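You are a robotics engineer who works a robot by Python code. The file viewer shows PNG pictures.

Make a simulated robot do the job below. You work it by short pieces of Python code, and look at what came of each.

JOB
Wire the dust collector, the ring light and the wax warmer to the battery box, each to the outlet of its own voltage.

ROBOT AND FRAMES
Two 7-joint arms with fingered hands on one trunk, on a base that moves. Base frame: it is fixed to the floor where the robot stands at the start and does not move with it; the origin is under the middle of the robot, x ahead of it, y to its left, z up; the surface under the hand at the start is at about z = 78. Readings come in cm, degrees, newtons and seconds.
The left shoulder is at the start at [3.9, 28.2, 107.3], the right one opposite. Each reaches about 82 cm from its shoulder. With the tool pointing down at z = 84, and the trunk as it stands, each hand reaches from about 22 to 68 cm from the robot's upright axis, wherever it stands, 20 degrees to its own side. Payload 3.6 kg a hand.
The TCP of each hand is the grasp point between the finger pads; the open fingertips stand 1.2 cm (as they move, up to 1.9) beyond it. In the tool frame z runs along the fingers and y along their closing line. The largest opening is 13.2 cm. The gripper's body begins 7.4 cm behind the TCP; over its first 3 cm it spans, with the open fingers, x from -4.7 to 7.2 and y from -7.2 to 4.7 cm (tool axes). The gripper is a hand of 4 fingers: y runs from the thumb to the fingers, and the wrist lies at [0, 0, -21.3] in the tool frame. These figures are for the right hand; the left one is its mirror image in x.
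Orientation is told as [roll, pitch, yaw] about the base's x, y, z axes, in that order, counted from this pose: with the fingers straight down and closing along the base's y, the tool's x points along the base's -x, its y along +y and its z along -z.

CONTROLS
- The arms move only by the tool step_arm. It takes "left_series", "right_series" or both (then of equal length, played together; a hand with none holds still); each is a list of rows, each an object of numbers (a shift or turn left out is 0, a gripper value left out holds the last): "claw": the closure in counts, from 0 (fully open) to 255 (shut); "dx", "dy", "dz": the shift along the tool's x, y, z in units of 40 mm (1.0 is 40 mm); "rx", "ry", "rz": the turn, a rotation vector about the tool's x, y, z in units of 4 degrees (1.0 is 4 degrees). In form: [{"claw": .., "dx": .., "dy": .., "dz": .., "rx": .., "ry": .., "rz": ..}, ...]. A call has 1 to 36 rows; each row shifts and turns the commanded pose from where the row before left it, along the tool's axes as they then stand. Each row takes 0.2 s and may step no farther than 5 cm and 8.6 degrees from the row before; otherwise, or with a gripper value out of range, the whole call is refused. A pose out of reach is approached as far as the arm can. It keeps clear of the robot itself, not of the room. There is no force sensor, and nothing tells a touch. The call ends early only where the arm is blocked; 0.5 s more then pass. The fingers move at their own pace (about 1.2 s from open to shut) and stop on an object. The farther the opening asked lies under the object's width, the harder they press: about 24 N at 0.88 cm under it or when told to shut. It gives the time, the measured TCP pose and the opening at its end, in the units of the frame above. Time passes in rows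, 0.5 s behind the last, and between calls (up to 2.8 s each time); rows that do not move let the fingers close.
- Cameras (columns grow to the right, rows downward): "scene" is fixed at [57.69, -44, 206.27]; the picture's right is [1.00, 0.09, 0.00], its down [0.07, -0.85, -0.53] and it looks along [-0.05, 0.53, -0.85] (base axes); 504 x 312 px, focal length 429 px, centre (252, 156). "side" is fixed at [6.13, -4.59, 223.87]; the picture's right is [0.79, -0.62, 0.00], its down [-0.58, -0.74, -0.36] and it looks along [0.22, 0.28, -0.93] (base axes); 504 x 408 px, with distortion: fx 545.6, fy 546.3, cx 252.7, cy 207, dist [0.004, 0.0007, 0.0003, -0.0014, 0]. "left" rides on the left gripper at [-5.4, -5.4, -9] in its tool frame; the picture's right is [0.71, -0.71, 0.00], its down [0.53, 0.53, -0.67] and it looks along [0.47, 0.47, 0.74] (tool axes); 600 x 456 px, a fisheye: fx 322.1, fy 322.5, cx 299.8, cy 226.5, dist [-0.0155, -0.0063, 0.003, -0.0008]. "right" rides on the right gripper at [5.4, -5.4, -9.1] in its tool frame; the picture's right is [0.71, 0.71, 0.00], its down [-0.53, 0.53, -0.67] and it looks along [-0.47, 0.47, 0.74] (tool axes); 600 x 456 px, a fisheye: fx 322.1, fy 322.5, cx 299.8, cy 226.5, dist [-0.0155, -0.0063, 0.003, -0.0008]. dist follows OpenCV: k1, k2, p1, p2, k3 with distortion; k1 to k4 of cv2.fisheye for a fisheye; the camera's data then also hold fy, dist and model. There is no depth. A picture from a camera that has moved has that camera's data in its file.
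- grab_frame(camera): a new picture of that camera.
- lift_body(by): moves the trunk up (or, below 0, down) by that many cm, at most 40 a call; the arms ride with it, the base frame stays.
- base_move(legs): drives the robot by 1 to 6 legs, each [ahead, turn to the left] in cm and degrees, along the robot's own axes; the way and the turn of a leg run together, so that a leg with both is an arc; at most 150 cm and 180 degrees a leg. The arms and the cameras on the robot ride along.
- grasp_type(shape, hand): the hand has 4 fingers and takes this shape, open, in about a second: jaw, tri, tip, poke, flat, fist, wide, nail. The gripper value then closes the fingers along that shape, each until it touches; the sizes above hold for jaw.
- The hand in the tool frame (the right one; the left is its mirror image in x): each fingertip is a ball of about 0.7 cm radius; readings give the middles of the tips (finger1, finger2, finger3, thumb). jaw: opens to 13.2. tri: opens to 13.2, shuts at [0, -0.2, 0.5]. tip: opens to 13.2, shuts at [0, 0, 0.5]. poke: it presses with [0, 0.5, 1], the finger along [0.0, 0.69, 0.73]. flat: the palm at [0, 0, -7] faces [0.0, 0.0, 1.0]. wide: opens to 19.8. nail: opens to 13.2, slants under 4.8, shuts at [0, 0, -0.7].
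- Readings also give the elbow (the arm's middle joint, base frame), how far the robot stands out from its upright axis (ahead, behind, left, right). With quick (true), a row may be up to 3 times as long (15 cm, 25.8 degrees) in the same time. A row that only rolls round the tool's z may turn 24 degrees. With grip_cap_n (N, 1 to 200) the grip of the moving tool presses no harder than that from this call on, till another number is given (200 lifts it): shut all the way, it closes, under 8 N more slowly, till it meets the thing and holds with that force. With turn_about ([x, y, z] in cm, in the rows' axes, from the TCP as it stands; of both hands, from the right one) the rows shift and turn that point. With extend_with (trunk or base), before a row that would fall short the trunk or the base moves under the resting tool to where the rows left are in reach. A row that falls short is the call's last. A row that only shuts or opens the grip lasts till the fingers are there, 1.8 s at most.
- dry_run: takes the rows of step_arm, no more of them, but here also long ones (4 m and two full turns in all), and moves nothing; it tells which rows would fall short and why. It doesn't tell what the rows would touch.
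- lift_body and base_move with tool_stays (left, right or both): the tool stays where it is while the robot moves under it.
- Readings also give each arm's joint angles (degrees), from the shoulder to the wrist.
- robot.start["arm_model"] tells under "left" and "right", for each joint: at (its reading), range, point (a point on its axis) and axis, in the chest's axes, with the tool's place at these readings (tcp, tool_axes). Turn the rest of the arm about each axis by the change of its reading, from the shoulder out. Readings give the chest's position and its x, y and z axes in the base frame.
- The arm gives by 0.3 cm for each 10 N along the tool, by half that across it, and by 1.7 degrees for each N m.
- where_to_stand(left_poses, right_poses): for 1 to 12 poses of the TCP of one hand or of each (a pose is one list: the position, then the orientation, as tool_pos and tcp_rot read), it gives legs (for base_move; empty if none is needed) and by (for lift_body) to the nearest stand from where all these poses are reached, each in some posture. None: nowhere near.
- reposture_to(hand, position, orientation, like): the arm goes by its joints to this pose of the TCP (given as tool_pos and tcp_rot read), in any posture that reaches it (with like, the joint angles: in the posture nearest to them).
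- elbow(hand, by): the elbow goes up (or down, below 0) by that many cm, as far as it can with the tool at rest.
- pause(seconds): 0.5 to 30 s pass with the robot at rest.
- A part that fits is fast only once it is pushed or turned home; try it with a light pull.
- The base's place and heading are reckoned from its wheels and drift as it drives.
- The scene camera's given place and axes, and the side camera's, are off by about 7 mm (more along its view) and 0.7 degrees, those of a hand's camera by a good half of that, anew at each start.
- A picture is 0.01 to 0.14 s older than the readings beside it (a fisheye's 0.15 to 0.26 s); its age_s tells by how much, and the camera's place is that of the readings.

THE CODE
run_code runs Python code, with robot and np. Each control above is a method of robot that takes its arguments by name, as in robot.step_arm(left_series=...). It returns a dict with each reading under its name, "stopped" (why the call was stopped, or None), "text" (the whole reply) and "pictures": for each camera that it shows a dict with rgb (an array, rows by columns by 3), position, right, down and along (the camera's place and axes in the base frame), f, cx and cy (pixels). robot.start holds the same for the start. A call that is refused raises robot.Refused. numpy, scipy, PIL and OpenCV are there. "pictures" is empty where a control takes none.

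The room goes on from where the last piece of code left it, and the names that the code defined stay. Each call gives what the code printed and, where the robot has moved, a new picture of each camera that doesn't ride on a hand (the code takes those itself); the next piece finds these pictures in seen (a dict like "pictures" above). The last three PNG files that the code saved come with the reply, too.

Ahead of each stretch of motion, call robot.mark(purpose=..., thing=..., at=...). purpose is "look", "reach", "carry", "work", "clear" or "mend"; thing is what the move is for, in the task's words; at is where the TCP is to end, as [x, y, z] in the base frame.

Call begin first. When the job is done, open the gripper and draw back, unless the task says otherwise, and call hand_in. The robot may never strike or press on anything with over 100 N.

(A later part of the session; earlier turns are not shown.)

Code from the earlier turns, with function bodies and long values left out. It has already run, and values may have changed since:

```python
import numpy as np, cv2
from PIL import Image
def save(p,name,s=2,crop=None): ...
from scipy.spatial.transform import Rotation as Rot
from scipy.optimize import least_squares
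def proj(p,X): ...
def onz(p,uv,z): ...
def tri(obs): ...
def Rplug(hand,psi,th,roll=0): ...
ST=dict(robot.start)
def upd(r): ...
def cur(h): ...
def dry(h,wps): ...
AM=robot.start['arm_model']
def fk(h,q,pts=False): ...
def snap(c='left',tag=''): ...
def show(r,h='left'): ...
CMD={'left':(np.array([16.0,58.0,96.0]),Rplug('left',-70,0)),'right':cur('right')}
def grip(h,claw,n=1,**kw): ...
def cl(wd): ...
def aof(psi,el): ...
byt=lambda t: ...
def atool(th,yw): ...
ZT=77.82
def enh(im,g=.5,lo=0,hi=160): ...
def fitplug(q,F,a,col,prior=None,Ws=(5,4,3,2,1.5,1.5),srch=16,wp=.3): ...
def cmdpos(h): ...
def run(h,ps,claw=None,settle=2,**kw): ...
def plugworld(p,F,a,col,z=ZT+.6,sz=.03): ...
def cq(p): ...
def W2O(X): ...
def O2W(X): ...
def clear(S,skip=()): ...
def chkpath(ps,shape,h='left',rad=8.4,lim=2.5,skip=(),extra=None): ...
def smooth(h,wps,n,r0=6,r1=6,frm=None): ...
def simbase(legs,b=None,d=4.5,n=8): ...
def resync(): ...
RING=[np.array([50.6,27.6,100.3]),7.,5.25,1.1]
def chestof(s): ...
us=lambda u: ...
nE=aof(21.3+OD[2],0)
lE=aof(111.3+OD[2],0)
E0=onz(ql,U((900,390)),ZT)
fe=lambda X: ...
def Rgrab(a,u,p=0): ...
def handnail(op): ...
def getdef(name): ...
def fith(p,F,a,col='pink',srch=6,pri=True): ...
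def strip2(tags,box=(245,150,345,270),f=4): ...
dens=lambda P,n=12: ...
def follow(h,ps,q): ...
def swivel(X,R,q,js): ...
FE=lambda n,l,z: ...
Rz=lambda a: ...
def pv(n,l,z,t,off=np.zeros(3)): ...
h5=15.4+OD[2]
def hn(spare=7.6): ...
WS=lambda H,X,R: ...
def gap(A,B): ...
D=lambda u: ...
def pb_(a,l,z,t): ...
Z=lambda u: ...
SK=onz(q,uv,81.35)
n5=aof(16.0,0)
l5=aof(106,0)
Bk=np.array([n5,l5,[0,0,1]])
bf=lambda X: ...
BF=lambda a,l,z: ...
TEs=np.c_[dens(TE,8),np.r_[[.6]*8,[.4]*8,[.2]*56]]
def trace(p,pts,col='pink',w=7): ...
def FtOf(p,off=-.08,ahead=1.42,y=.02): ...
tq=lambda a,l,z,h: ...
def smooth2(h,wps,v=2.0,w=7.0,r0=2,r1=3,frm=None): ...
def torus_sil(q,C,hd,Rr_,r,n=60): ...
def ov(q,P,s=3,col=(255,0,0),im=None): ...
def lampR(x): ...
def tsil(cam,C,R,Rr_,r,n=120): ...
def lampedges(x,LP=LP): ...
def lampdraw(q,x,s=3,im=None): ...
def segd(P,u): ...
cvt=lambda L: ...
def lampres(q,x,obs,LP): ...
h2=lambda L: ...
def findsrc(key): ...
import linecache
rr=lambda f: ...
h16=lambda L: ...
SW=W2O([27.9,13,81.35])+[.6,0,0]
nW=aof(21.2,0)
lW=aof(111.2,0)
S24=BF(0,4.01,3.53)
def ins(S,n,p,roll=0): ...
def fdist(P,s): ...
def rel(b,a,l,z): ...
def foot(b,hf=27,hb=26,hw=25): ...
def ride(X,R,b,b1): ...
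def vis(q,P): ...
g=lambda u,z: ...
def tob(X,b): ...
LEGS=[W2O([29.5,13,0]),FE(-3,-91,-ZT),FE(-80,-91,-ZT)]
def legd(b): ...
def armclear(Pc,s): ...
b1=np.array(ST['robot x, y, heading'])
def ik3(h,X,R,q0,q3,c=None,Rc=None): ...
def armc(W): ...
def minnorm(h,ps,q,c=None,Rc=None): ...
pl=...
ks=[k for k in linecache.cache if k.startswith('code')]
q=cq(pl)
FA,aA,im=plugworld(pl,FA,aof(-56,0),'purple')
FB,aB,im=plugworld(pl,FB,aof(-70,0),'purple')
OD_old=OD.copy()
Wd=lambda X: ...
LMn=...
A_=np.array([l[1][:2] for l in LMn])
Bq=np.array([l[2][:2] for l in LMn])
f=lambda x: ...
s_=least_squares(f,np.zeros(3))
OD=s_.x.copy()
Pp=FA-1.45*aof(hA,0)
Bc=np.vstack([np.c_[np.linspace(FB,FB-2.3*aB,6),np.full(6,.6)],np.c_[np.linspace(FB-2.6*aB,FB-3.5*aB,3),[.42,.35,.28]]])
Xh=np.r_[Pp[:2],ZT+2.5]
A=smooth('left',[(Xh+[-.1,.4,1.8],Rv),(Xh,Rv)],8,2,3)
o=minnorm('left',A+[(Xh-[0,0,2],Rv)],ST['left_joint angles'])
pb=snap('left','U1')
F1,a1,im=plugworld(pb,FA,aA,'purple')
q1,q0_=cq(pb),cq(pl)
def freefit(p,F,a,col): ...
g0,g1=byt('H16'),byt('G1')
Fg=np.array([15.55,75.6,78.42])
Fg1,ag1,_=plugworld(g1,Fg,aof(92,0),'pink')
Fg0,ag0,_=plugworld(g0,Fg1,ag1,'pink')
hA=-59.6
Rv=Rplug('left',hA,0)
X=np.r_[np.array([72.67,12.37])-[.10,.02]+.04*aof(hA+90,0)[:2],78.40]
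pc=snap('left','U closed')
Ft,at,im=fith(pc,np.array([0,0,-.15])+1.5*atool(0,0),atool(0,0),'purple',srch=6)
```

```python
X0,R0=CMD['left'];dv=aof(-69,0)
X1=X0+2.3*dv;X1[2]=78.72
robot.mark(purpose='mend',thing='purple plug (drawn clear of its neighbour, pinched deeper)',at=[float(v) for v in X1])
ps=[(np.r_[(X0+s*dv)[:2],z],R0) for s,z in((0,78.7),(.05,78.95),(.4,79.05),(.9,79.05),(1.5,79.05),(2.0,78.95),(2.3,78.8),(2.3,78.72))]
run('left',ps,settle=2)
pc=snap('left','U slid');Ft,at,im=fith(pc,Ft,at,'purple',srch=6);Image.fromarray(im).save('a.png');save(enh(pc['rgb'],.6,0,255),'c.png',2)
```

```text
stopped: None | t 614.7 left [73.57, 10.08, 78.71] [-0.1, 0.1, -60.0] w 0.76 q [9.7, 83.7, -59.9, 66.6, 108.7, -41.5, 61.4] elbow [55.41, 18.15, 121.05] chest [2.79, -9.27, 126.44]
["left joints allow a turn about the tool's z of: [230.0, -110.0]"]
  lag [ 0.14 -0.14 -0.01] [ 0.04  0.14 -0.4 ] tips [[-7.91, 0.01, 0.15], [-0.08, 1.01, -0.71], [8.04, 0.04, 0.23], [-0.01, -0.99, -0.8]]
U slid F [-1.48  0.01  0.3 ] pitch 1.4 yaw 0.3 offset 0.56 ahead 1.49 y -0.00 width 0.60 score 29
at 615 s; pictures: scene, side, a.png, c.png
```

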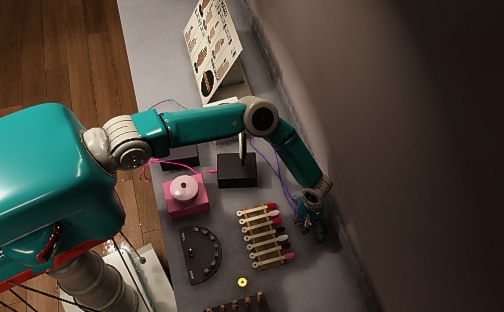

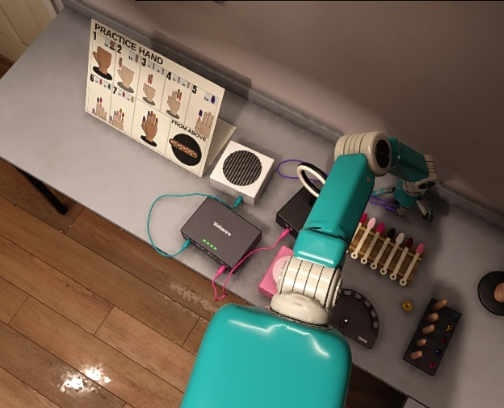

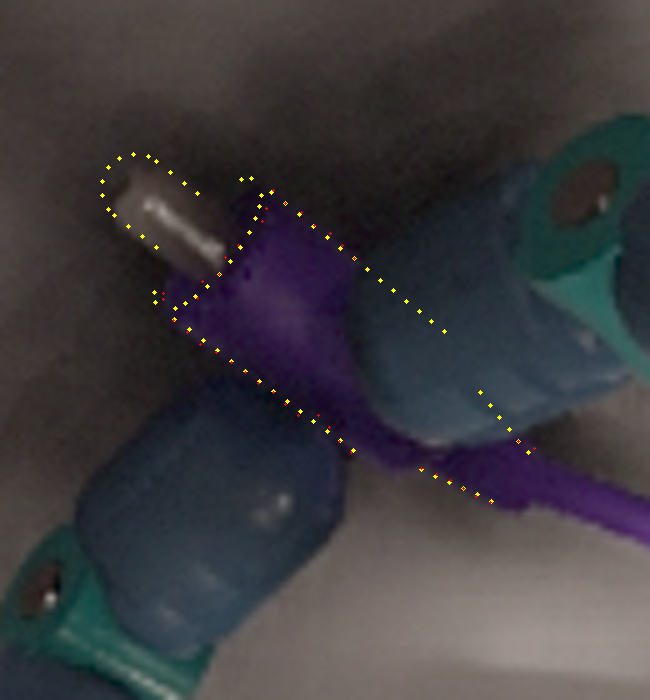

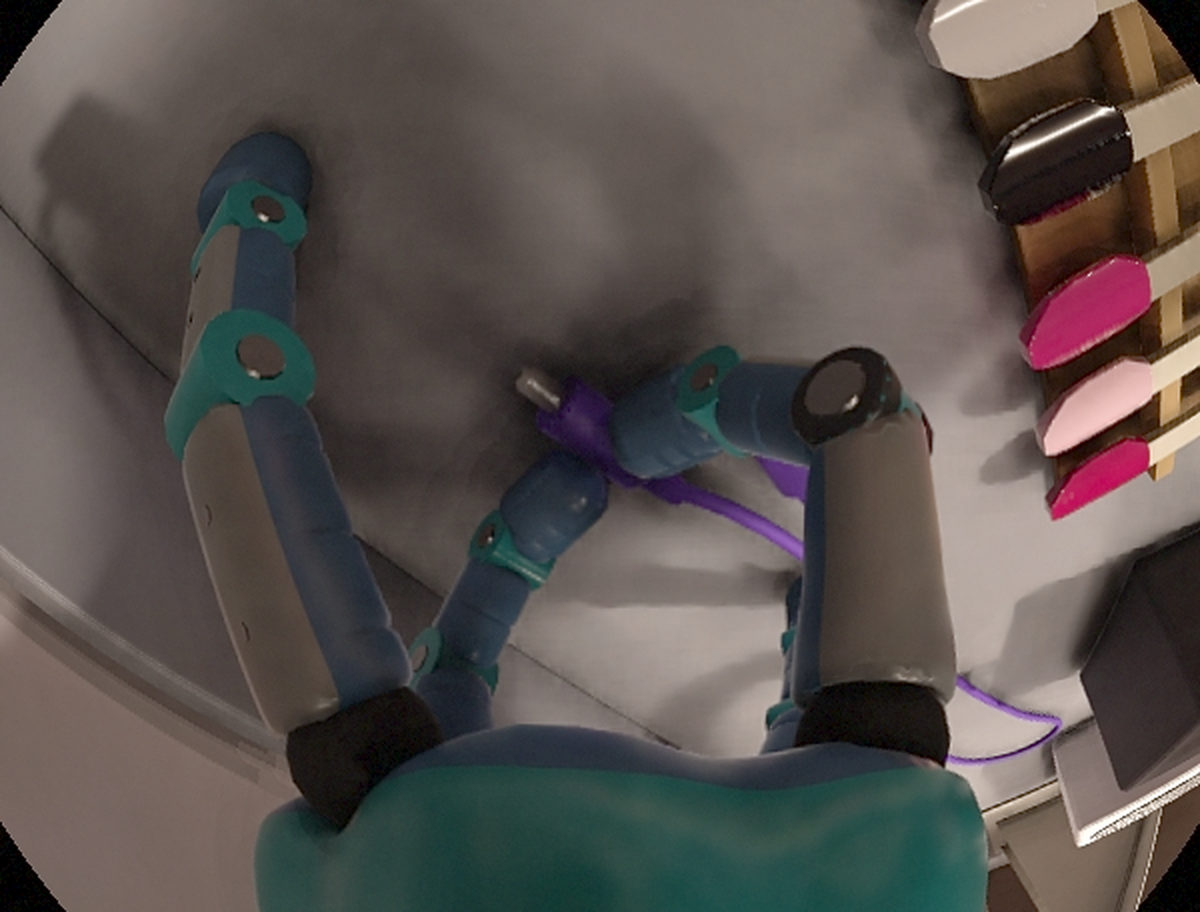

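```python
X0,R0=CMD['left'];X1=X0-[0,0,.47]
run('left',[(X0,R0)]*3+[((X0+X1)/2,R0)]+[(X1,R0)]*8,claw=[cl(1.6)]*7+[255]*5,settle=1,grip_cap_n=5)
pc=snap('left','U reseat');Ft,at,im=fith(pc,Ft-[0,0,.45],at,'purple',srch=6);Image.fromarray(im).save('a.png');save(enh(pc['rgb'],.6,0,255),'c.png',2)
```

```text
stopped: None | t 618.5 left [73.54, 10.09, 78.35] [-0.1, 0.0, -60.0] w 0.78 q [9.7, 83.0, -59.9, 65.9, 108.6, -41.5, 61.1] elbow [55.21, 17.95, 120.86] chest [2.76, -9.29, 126.44]
["left joints allow a turn about the tool's z of: [230.0, -110.0]"]
  lag [ 0.11 -0.13  0.1 ] [-0.05  0.09 -0.4 ] tips [[-8.59, -0.07, -0.26], [-0.08, 1.01, -0.71], [8.63, -0.03, -0.05], [-0.01, -1.11, -0.75]]
U reseat F [-1.47 -0.06 -0.29] pitch -0.3 yaw -0.0 offset 0.02 ahead 1.47 y -0.06 width 0.72 score 38
at 619 s; pictures: scene, side, a.png, c.png
```

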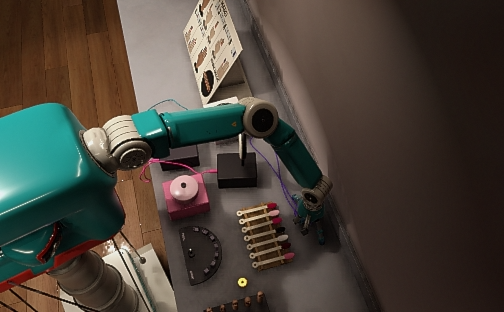

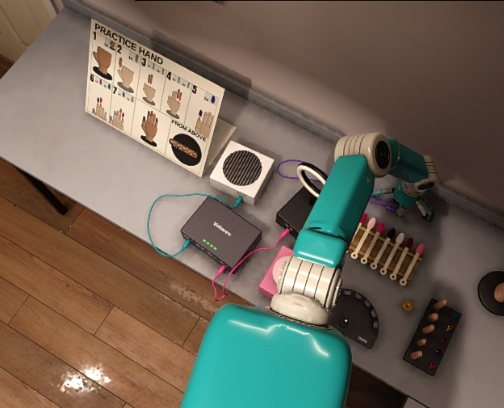

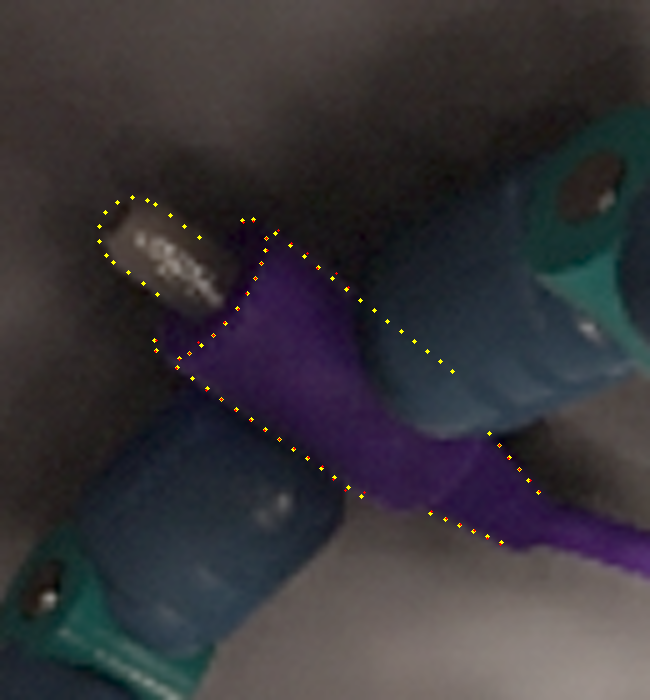

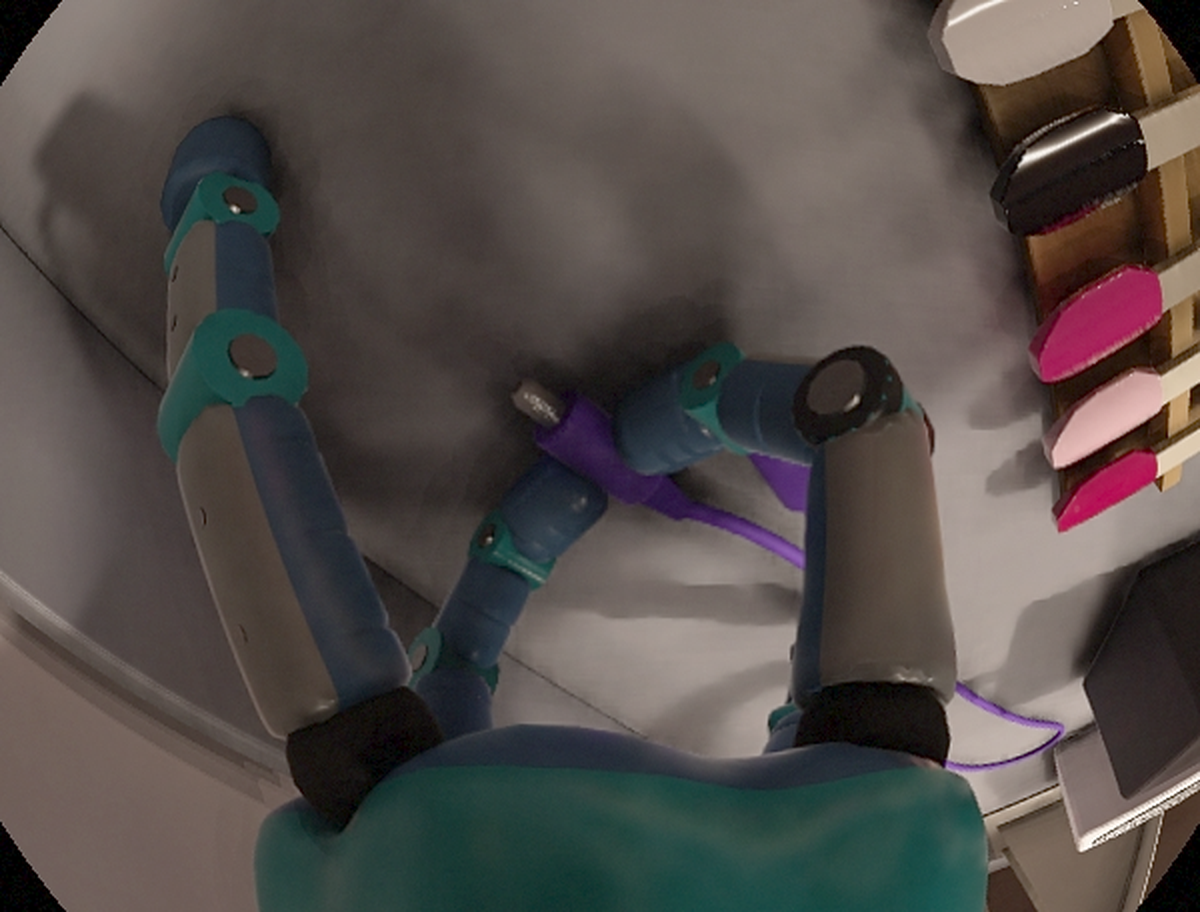

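```python
def _w(X,od): X=np.array(X,float);return Rot.from_euler('z',-od[2],degrees=True).apply(X-[40+od[0],40+od[1],0])+[40,40,0]
FRW=dict(E0=_w(E0-[.6,0,0],OD_old),hE=21.3,SK=_w(SK-[.6,0,0],OD_old),h5=16-OD_old[2],SW=np.array([27.9,13,81.35]),hW=20.5,TE=_w(TEs[:,:3]-[.6,0,0],OD_old))
def setOD(od):
    global OD,E0,nE,lE,SK,n5,l5,Bk,SW,nW,lW,hE,hW,h5,LEGS,S24
    OD=np.array(od,float);E0=W2O(FRW['E0']);hE=FRW['hE']+OD[2];nE=aof(hE,0);lE=aof(hE+90,0);SK=W2O(FRW['SK']);h5=FRW['h5']+OD[2];n5=aof(h5,0);l5=aof(h5+90,0);Bk=np.array([n5,l5,[0,0,1]])
    SW=W2O(FRW['SW']);hW=FRW['hW']+OD[2];nW=aof(hW,0);lW=aof(hW+90,0);LEGS=[W2O([29.5,13,0]),FE(-3,-91,-ZT),FE(-80,-91,-ZT)];S24=BF(0,4.01,3.53)
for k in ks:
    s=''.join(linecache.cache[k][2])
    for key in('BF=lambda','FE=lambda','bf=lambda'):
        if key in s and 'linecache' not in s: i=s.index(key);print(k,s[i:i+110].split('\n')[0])
setOD(OD);print(fe(np.r_[b1[:2],0]),b1[2]-hE,fe(SW),bf(SW),W2O(RING[0]))
def stay(h,X,R,q,bs,cz=126.6):
    out=[]
    for b in bs:
        c,Rc=chestof(tuple(b)+(cz,));q,W=minnorm(h,[(X,R)],q,c,Rc)[0];p_,R_=fk(h,q);out.append((q,W,np.linalg.norm(c+Rc@p_-X)))
    return out
rgL=np.array(AM['left']['range']);mgn=lambda q:np.minimum(q-rgL[:,0],rgL[:,1]-q).min()
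X0,R0=CMD['left']
for P1,h1,lg1 in(([54,6,96],-35,[[-11,30],[-2,27]]),([55,6,97],-45,[[-10,25],[-2,27]]),([55,6,97],-25,[[-10,25],[-2,27]])):
    R1=Rplug('left',h1,0)
    ps=smooth('left',[(X0+[-.3,0,4],R0),(np.array([66,8,92.]),Rplug('left',-52,0)),(np.array(P1,float),R1)],22,5,6)
    o=minnorm('left',ps,ST['left_joint angles']);print('carry1',o[-1][0].round(0),'ring',min(armc(W)[0] for _,W in o))
    bs=simbase(lg1,b=b1);o2=stay('left',np.array(P1,float),R1,o[-1][0],bs)
    for b,(q,W,e) in list(zip(bs,o2))[3::4]: print('   ',b.round(0),fe(np.r_[b[:2],0])[:2],round(legd(b),1),q.round(0),round(e,1),W[3].round(0),armc(W)[0])
```

```text
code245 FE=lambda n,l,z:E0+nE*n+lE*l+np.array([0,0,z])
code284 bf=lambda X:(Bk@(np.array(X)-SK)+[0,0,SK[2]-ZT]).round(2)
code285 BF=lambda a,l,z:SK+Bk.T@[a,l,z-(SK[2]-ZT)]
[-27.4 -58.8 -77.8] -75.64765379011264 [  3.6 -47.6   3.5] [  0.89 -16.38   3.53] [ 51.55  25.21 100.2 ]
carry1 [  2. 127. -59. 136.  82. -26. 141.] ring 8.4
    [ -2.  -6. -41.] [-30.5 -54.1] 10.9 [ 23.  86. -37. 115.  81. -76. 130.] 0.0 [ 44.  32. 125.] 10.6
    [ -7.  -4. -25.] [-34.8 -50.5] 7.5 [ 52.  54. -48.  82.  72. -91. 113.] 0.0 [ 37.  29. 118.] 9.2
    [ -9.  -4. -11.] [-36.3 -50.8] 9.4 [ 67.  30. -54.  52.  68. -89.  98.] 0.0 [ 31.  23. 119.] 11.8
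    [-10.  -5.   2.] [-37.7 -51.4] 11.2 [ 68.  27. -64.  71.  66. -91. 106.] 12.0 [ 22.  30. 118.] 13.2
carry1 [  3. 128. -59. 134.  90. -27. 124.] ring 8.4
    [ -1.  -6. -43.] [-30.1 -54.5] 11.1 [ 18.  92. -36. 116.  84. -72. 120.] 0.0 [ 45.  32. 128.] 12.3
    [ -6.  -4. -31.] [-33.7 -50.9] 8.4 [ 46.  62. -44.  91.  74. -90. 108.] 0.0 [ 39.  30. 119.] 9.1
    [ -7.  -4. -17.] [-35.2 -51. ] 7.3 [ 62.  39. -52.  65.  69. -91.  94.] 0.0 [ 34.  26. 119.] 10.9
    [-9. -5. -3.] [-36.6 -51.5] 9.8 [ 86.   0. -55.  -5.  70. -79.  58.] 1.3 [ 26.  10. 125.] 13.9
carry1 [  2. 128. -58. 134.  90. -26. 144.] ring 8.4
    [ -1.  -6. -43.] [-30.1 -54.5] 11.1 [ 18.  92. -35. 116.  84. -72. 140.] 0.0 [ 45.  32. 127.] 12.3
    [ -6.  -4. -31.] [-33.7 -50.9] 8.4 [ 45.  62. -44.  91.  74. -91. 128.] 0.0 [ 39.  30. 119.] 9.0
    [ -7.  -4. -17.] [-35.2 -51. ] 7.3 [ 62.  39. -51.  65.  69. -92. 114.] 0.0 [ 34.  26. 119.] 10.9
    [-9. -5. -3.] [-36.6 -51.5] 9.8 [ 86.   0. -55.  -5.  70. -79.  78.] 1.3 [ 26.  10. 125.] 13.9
at 619 s; pictures: none, as the robot has not moved
```

```python
Pg=BF(-1.3,-7.8,.7)
for P1,h1,lg1,P2,h2_,t2 in(([55,6,97],-40,[[-7,22],[0,21]],[32,16,97],0,5),([55,6,97],-40,[[-7,22],[0,24]],[30,17,97],0,5),([54,6,97],-40,[[-6,25],[0,25]],[30,17,97],-5,0)):
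    R1=Rplug('left',h1,0);P1=np.array(P1,float);P2=np.array(P2,float);R2=Rplug('left',h2_,t2)
    ps=smooth('left',[(X0+[-.3,0,4],R0),(np.array([66,8,92.]),Rplug('left',-52,0)),(P1,R1)],22,5,6)
    o=minnorm('left',ps,ST['left_joint angles']);bs=simbase(lg1,b=b1);o2=stay('left',P1,R1,o[-1][0],bs)
    print('stage1',bs[-1].round(0),fe(np.r_[bs[-1][:2],0])[:2],'leg',round(min(legd(b) for b in bs),1),o2[-1][0].round(0),'ring',min(armc(W)[0] for _,W,_ in o2))
    c,Rc=chestof(tuple(bs[-1])+(126.6,));p2=smooth('left',[(P2,R2)],14,3,3,frm=(P1,R1));o3=minnorm('left',p2,o2[-1][0],c,Rc);print('  carry2',o3[-1][0].round(0),o3[-1][1][3].round(0),'ring',min(armc(W)[0] for _,W in o3));chkpath(p2,'nail',lim=8)
    tg=np.r_[FE(-39,-60,0)[:2],hE+19]
    s_=least_squares(lambda v:simbase([[v[0],v[1]],[v[2],v[3]]],b=bs[-1])[-1]-tg,[0,20,-5,25]);v=s_.x;b2=simbase([[v[0],v[1]],[v[2],v[3]]],b=bs[-1]);o4=stay('left',P2,R2,o3[-1][0],b2)
    print('  stage2',v.round(1),'leg',round(min(legd(b) for b in b2),1),[(q.round(0).tolist(),round(e,1)) for q,W,e in o4[7::8]])
```

```text
stage1 [ -4.  -7. -12.] [-33.1 -54.5] leg 5.4 [ 62.  39. -53.  71.  70. -92. 100.] ring 8.9
  carry2 [ 30.  68. -41. 138.  64. -94. 169.] [ 22.  44. 117.] ring 10.4
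clear {'ring': (4.34, 4), 'knob': (6.34, 6), 'pot': (7.52, 13)}
  stage2 [ 2.7 22.3 -8.2 26.6] leg 5.6 [([48.0, 45.0, -53.0, 121.0, 62.0, -99.0, 154.0], np.float64(0.0)), ([71.0, 11.0, -60.0, 66.0, 64.0, -89.0, 116.0], np.float64(0.0))]
stage1 [-4. -7. -9.] [-33.2 -54.7] leg 5.4 [ 65.  34. -54.  65.  69. -92.  97.] ring 8.9
  carry2 [ 30.  67. -42. 139.  63. -95. 168.] [ 20.  45. 116.] ring 10.8
clear {'ring': (4.27, 4), 'knob': (6.39, 6), 'pot': (7.57, 11)}
  stage2 [ 2.7 20.8 -8.2 25.1] leg 5.8 [([47.0, 46.0, -53.0, 124.0, 62.0, -100.0, 153.0], np.float64(0.0)), ([69.0, 15.0, -60.0, 73.0, 63.0, -90.0, 117.0], np.float64(0.0))]
stage1 [-4. -8. -5.] [-33.1 -56. ] leg 5.4 [ 66.  31. -55.  64.  68. -92.  96.] ring 9.1
  carry2 [ 34.  63. -43. 133.  69. -97. 157.] [ 19.  44. 116.] ring 11.4
clear {'ring': (4.56, 4), 'knob': (6.82, 10)}
  stage2 [-0.  18.5 -5.8 23.4] leg 7.4 [([51.0, 42.0, -53.0, 113.0, 67.0, -101.0, 142.0], np.float64(0.0)), ([71.0, 12.0, -60.0, 66.0, 66.0, -93.0, 110.0], np.float64(0.0))]
at 619 s; pictures: none, as the robot has not moved
```

```python
P1=np.array([54,6,97.]);R1=Rplug('left',-40,0)
ps=smooth('left',[(X0+[-.3,0,4],R0),(np.array([66.5,8,92.]),Rplug('left',-52,0)),(P1,R1)],26,6,6)
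t=dry('left',ps);print(t[:200]);chkpath(ps,'nail',lim=6);assert t.startswith('every')
robot.mark(purpose='carry',thing='purple plug for the wax warmer',at=[float(v) for v in Pg])
run('left',ps,settle=2)
pc=snap('left','U up');Ft,at,im=fith(pc,Ft,at,'purple',srch=6);Image.fromarray(im).save('a.png');save(enh(pc['rgb'],.6,0,255),'c.png',1.6)
psc=snap('scene');save(psc,'b.png',6,(170,100,340,250))
```

```text
every row is in reach
left fingertips at the last pose, as now bent (base frame): [[60.6, 0.4, 97.0], [54.6, 6.6, 97.5], [47.3, 11.4, 96.9], [53.3, 5.0, 97.5]]
clear {'rack': (1.67, 0), 'wall': (0.95, 0), 'table': (0.57, 0), 'ring': (5.51, 18)}
stopped: None | t 624.2 left [54.04, 5.92, 97.04] [0.1, 0.3, -40.2] w 0.75 q [1.3, 129.3, -57.5, 136.1, 86.9, -25.8, 132.4] elbow [49.83, 17.51, 144.83] chest [2.8, -9.27, 126.44]
["left joints allow a turn about the tool's z of: [300.0, -40.0]"]
  lag [ 0.04 -0.08  0.04] [ 0.27  0.17 -0.2 ] tips [[-7.99, -0.06, 0.23], [-0.08, 1.01, -0.71], [7.99, 0.04, 0.24], [0.03, -1.08, -0.7]]
U up F [-1.46 -0.03 -0.37] pitch -6.2 yaw -0.2 offset 0.08 ahead 1.46 y -0.02 width 0.69 score 45
at 625 s; pictures: scene, side, a.png, c.png, b.png
```

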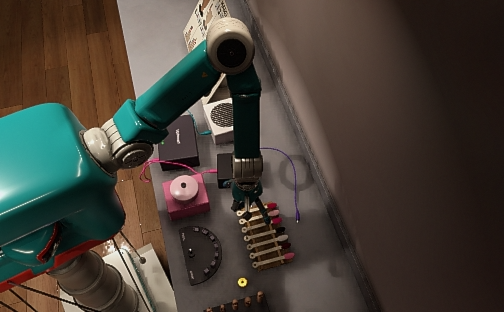

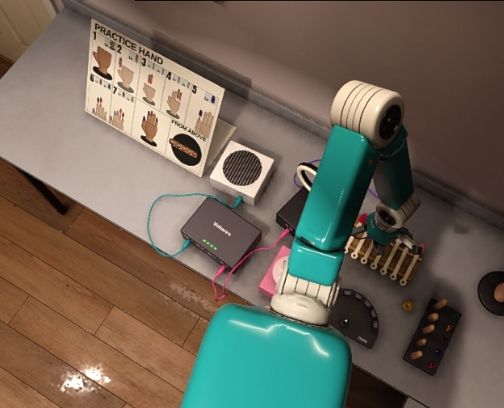

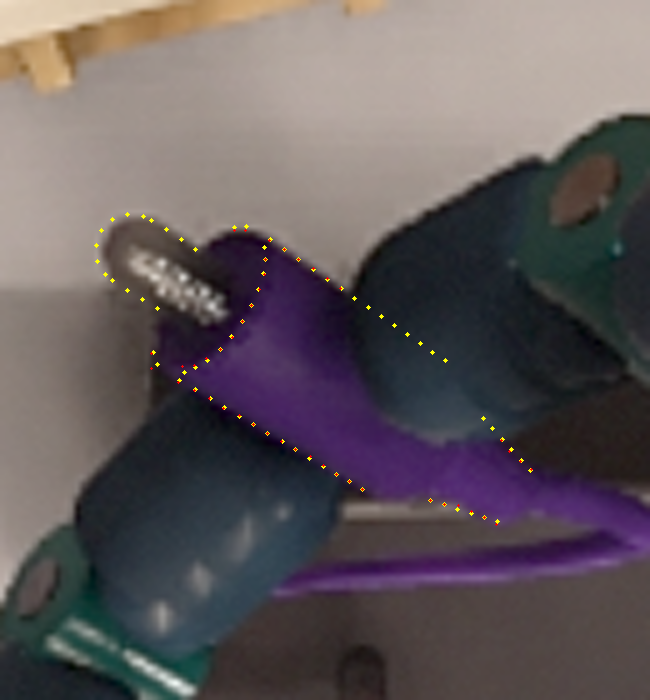

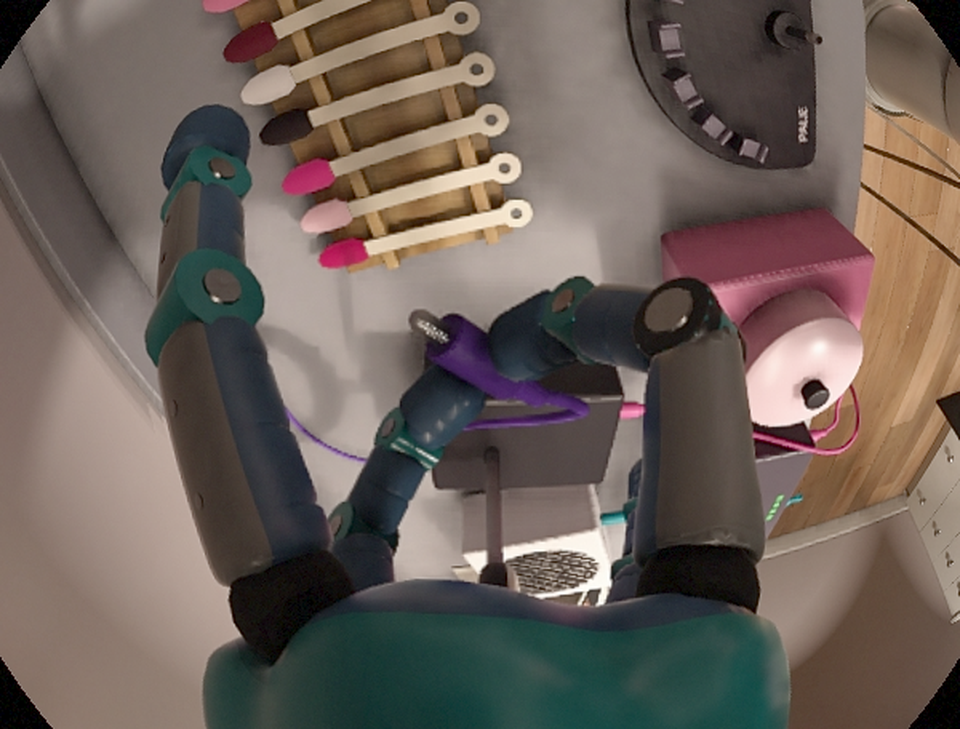

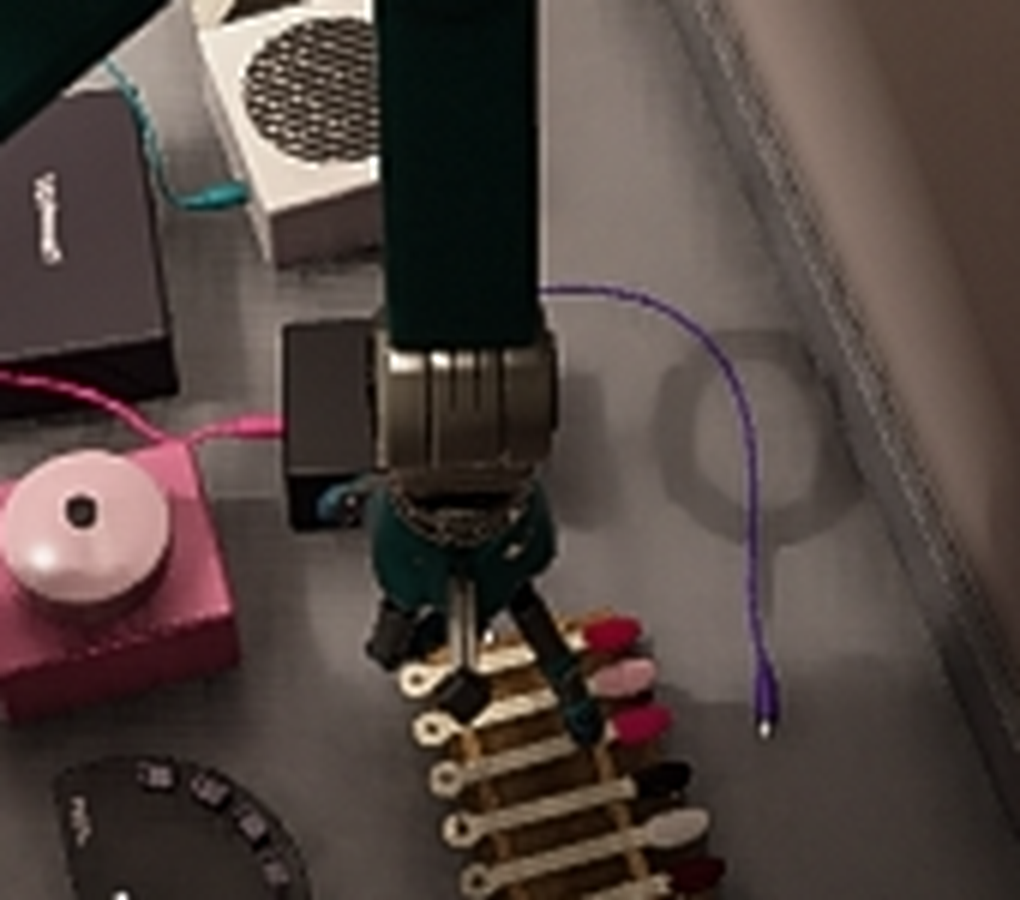

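```python
lg1=[[-6,25],[0,24]];bs=simbase(lg1,b=b1);o2=stay('left',*CMD['left'],ST['left_joint angles'],bs);print(o2[-1][0].round(0),min(armc(W)[0] for _,W,_ in o2),bs[-1])
r=upd(robot.base_move(legs=lg1,tool_stays='left'));show(r,'left');b2=np.array(ST['robot x, y, heading']);print(b2,fe(np.r_[b2[:2],0]),legd(b2),ST['right_tool_pos'],cmdpos('left'),CMD['left'][0]);resync()
pc=snap('left','U st1');Ft,at,im=fith(pc,Ft,at,'purple',srch=6);save(enh(pc['rgb'],.6,0,255),'c.png',1.6)
psc=snap('scene');save(psc,'b.png',6,(170,100,340,250));psd=snap('side');save(psd,'a.png',5,(220,130,420,300))
```

```text
[ 65.  32. -54.  66.  68. -92.  97.] 9.0 [-3.74 -8.19 -5.83]
stopped: None | t 632.9 left [54.05, 7.21, 96.98] [0.0, 0.2, -38.4] w 0.74 q [62.2, 37.6, -54.7, 74.8, 69.8, -92.7, 101.2] elbow [32.98, 27.13, 117.87] chest [-1.66, -9.19, 126.49]
[-1.85 -9.28 -5.7 ] [-31.6 -57.6 -77.8] 4.962246211371725 [30.48, -35.95, 103.88] [53.99  7.29 96.84] [54.  6. 97.]
U st1 F [-1.43 -0.05 -0.35] pitch -6.4 yaw -0.3 offset 0.11 ahead 1.43 y -0.04 width 0.67 score 44
at 633 s; pictures: scene, side, c.png, b.png, a.png
```

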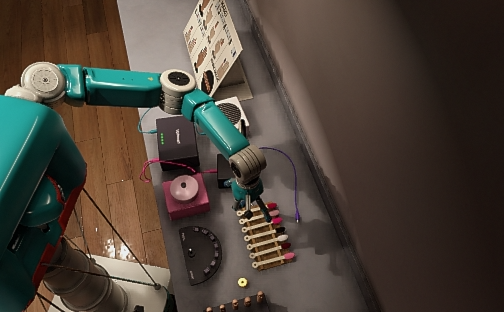

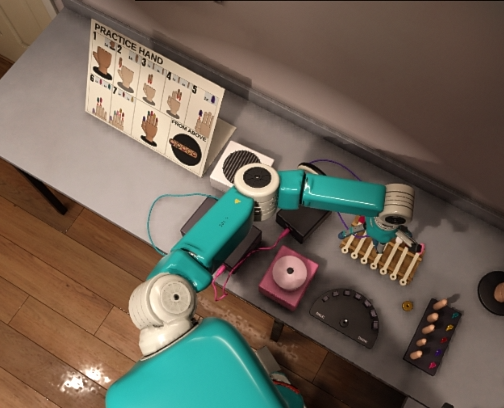

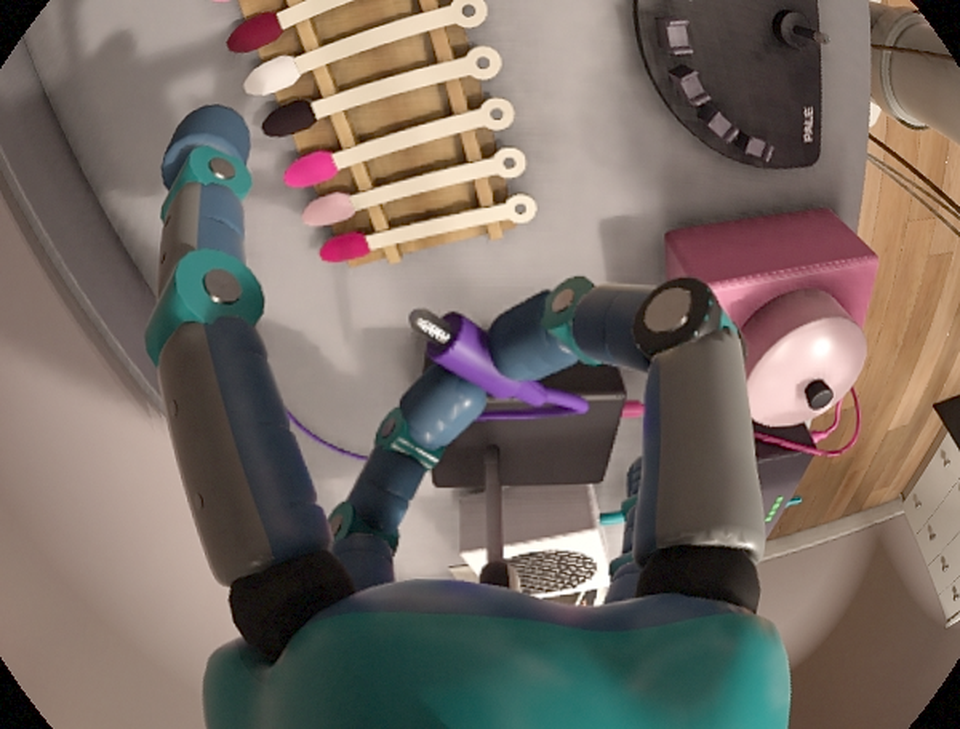

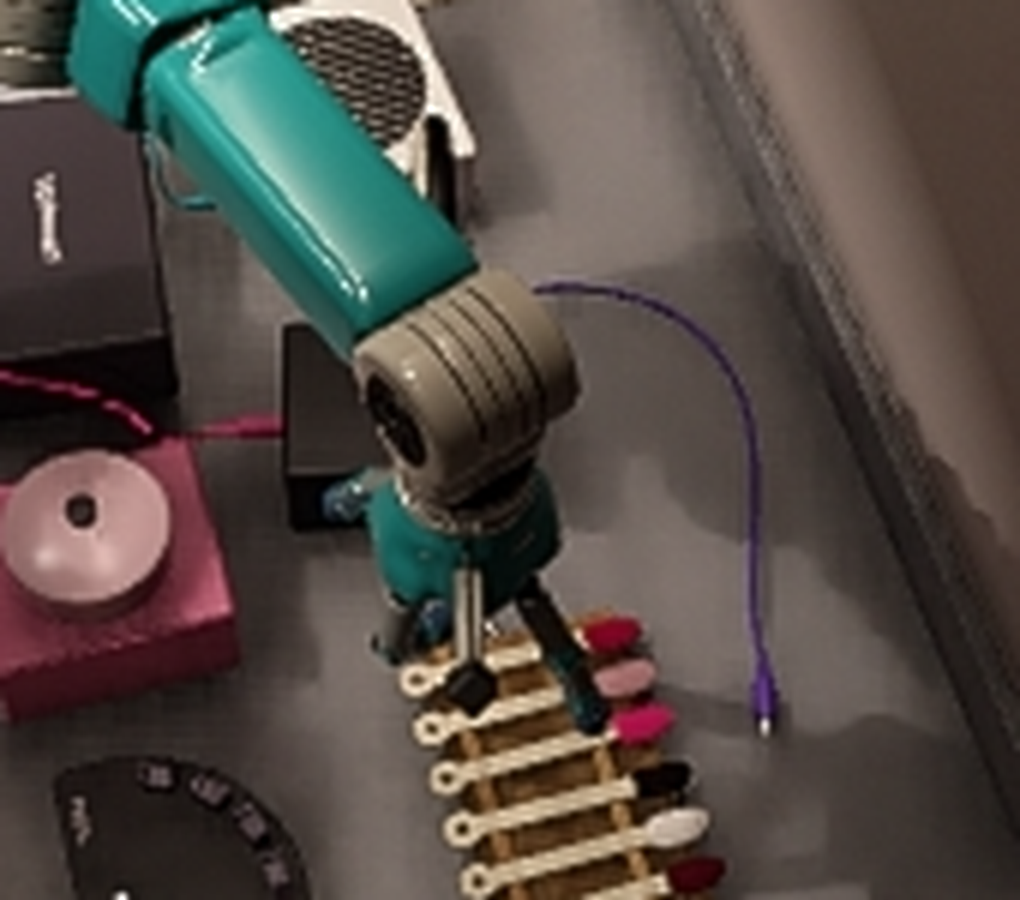

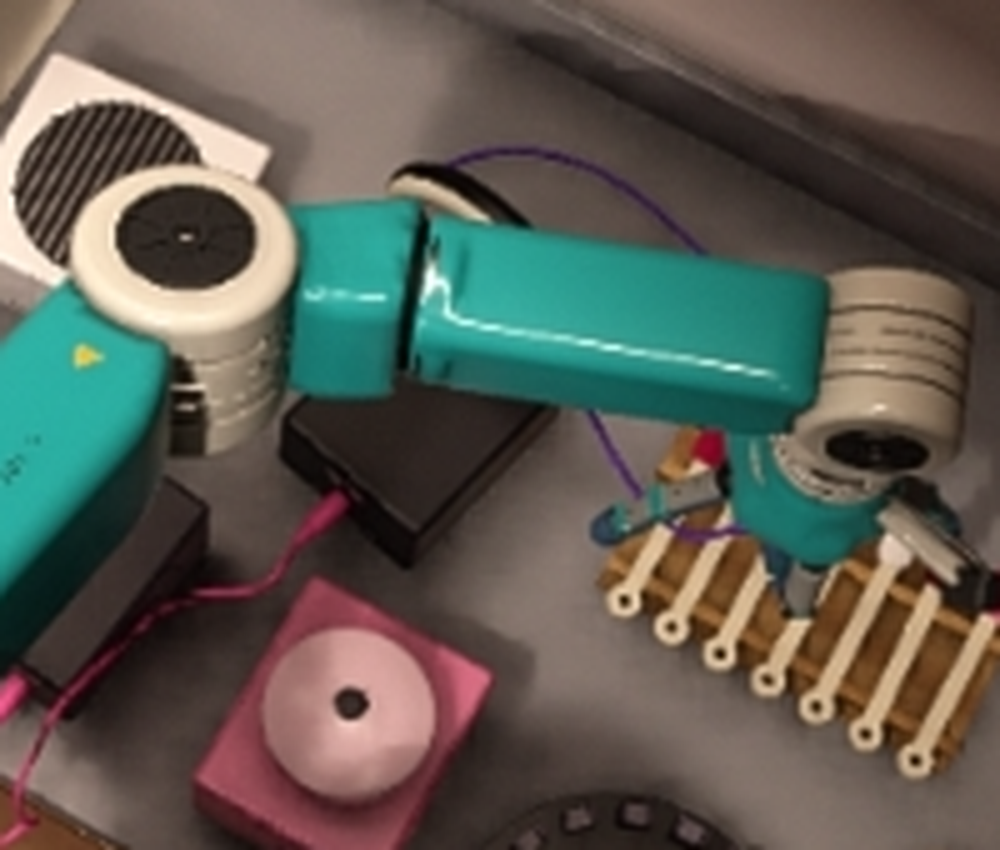

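```python
def odshift(Xo,Xn,dy):
    Xw=O2W(Xo);th=OD[2]+dy;t=np.array(Xn)[:2]-40-Rot.from_euler('z',th,degrees=True).apply(Xw-[40,40,0])[:2];setOD([t[0],t[1],th]);print('OD',OD)
odshift([54.04,5.92,97],[54.05,7.21,97],1.8);print(fe(np.r_[b2[:2],0]),legd(b2))
P2=np.array([30.5,18.5,96.]);R2=Rplug('left',-4,0);p0,R0=CMD['left']
p2=smooth('left',[(np.array([41,11,97.]),Rplug('left',-22,0)),(P2,R2)],20,5,6);o3=minnorm('left',p2,ST['left_joint angles']);print(o3[-1][0].round(0),min(armc(W)[0] for _,W in o3));chkpath(p2,'nail',lim=8)
tg=np.r_[FE(-39.5,-60,0)[:2],hE+19]
s_=least_squares(lambda v:simbase([[v[0]+1,v[1]],[v[2]+1,v[3]]],b=b2)[-1]-tg,[0,20,-5,25]);v=s_.x;bb=simbase([[v[0]+1,v[1]],[v[2]+1,v[3]]],b=b2);o4=stay('left',P2,R2,o3[-1][0],bb)
print('  stage2',v.round(1),'leg',round(min(legd(b) for b in bb),1),[(q.round(0).tolist(),round(e,1)) for q,W,e in o4[7::8]])
t=dry('left',p2);print(t[:100]);assert t.startswith('every')
run('left',p2,settle=2)
pc=snap('left','U c2');Ft,at,im=fith(pc,Ft,at,'purple',srch=6);save(enh(pc['rgb'],.6,0,255),'c.png',1.6)
psc=snap('scene');save(psc,'b.png',6,(150,100,340,250));psd=snap('side');save(psd,'a.png',5,(210,130,420,310))
```

```text
OD [ 0.05 -0.72 -0.15]
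[-31.9 -57.  -77.8] 5.015067245652769
[ 29.  70. -43. 136.  69. -91. 157.] 10.7
clear {'ring': (6.0, 6), 'knob': (6.15, 14), 'pot': (7.32, 19)}
  stage2 [-4.2 19.5 -5.3 25. ] leg 5.9 [([51.0, 44.0, -53.0, 108.0, 67.0, -97.0, 136.0], np.float64(0.0)), ([72.0, 10.0, -61.0, 59.0, 66.0, -91.0, 105.0], np.float64(0.0))]
every row is in reach
left fingertips at the last pose, as now bent (base frame): [[38.4, 18.0, 95.7
stopped: None | t 637.3 left [30.41, 18.43, 96.03] [-0.1, 0.0, -4.2] w 0.7 q [28.4, 70.1, -42.4, 135.9, 68.6, -91.7, 156.4] elbow [18.1, 44.79, 117.67] chest [-1.71, -9.2, 126.52]
["left joints allow a turn about the tool's z of: [330.0, -20.0]"]
  lag [-0.09 -0.07  0.03] [-0.1   0.01 -0.2 ] tips [[-7.99, -0.06, 0.23], [0.03, 0.9, -0.79], [7.89, -0.03, 0.29], [0.03, -1.08, -0.7]]
U c2 F [-1.94 -0.09 -0.41] pitch -6.1 yaw 0.2 offset 0.10 ahead 1.94 y -0.09 width 0.58 score 24
at 637 s; pictures: scene, side, c.png, b.png, a.png
```

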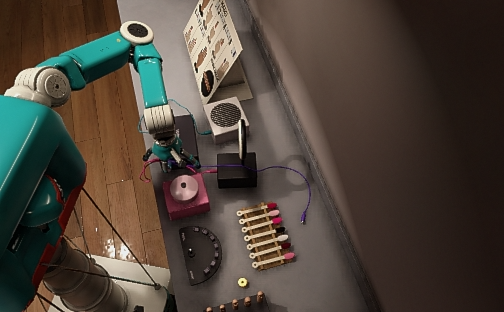

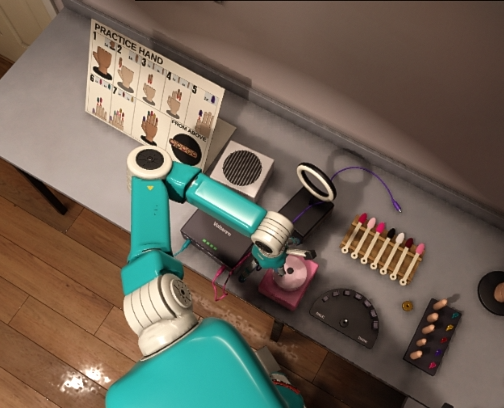

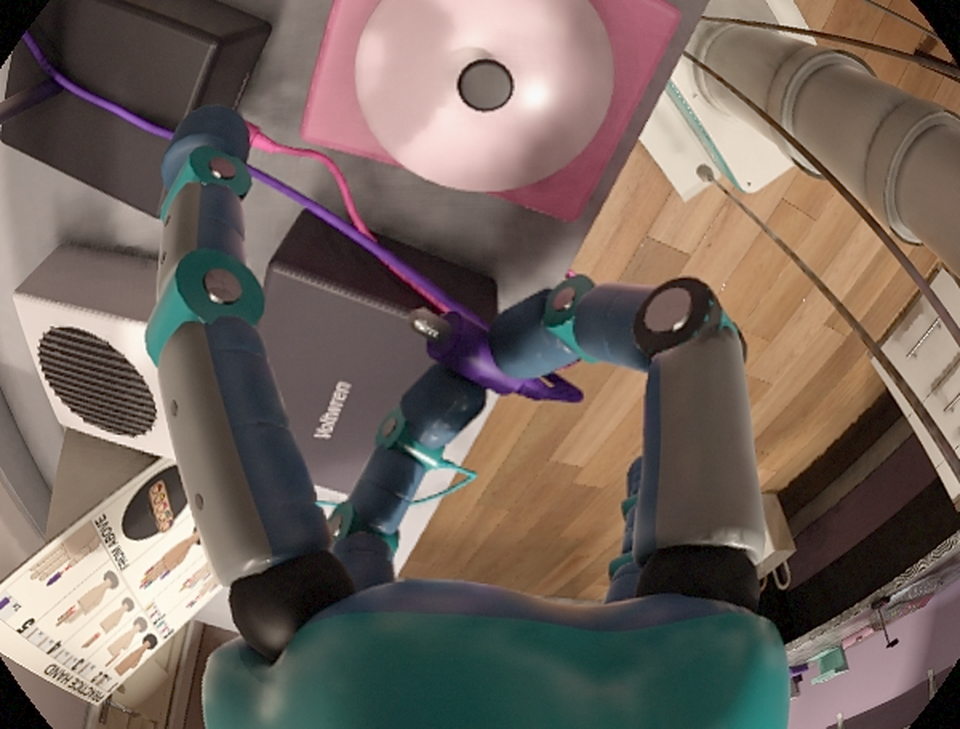

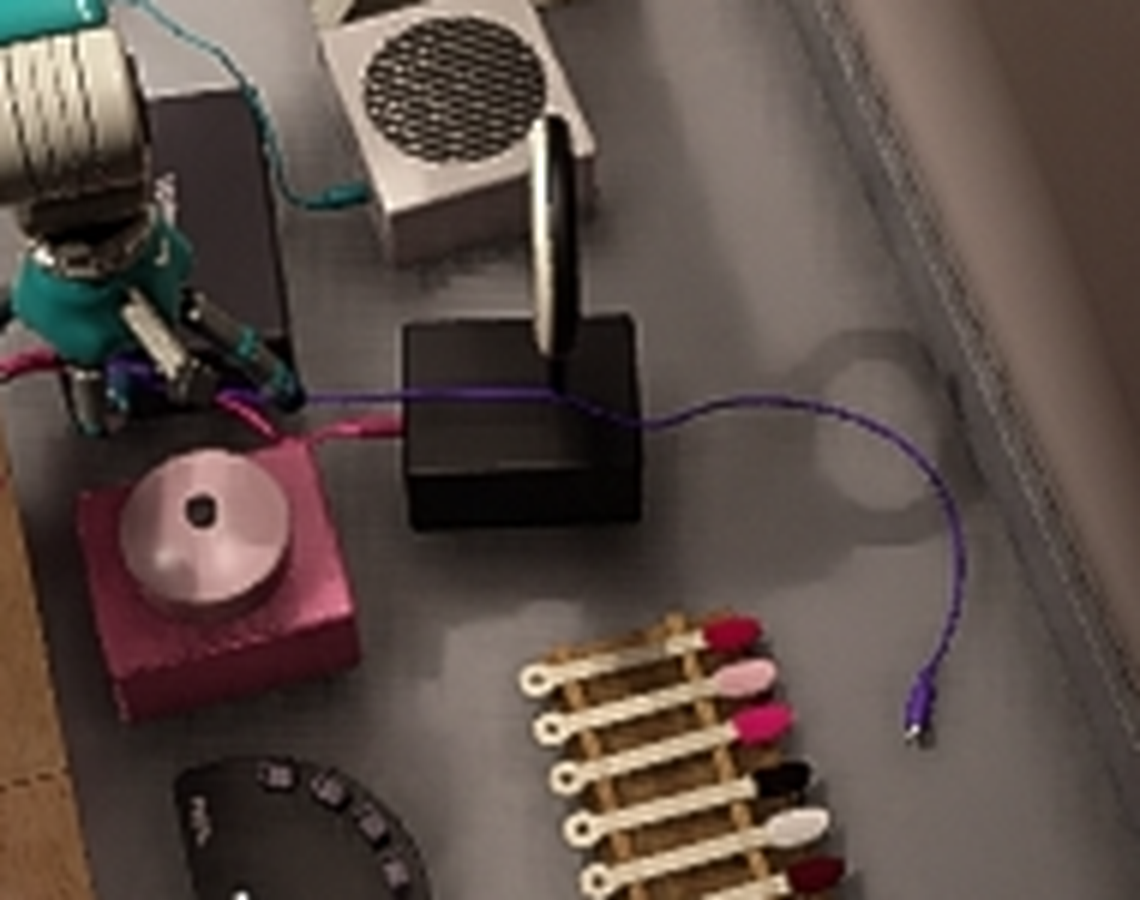

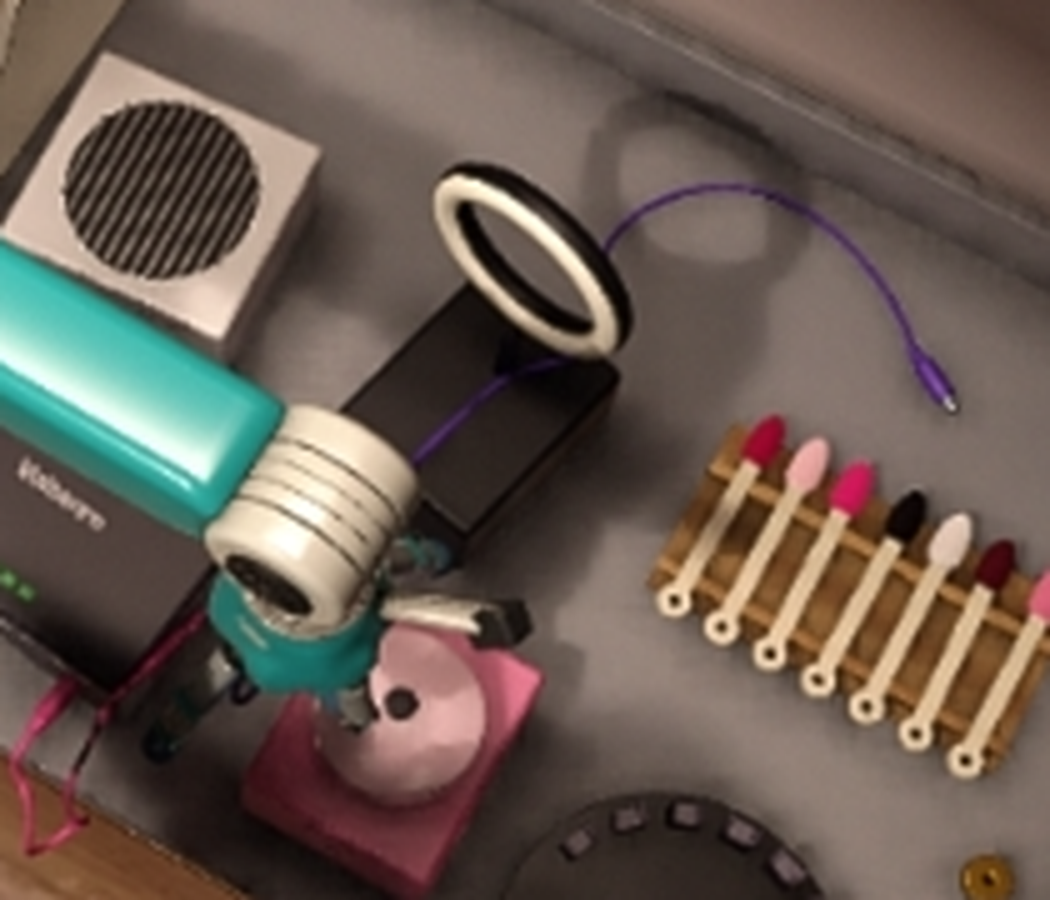

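```python
Ft,at=np.array([-1.43,-.05,-.35]),atool(-6.3,0)
Xo,Ro=cur('left');lg2=[[-4.4,19.5],[-5.3,24.5]]
r=upd(robot.base_move(legs=lg2,tool_stays='left'));show(r,'left');b3=np.array(ST['robot x, y, heading']);resync()
Xn,Rn=cur('left');odshift(Xo,Xn,Rot.from_matrix(Rn@Ro.T).as_rotvec(degrees=True)[2]);print(b3,fe(np.r_[b3[:2],0]),b3[2]-hE,legd(b3),ST['right_tool_pos'])
pc=snap('left','U st2');F_,a_,im=fith(pc,Ft,at,'purple',srch=0);save(enh(pc['rgb'],.6,0,255),'c.png',2)
psc=snap('scene');psd=snap('side');save(psd,'a.png',2.5)
```

```text
stopped: None | t 644.9 left [29.48, 18.72, 96.0] [0.5, -0.1, -3.1] w 0.7 q [70.9, 11.4, -59.7, 60.7, 65.3, -91.7, 105.5] elbow [1.56, 25.19, 117.99] chest [-8.81, -15.4, 126.57]
OD [-1.28 -0.25  0.95]
[ -9.1  -15.41  39.  ] [-40.5 -59.7 -77.8] 16.751832942855568 17.961595815419855 [30.31, -8.49, 103.92]
U st2 F [-1.43 -0.01 -0.29] pitch -9.0 yaw -0.0 offset 0.23 ahead 1.41 y -0.01 width 0.74 score 34
at 646 s; pictures: scene, side, c.png, a.png
```

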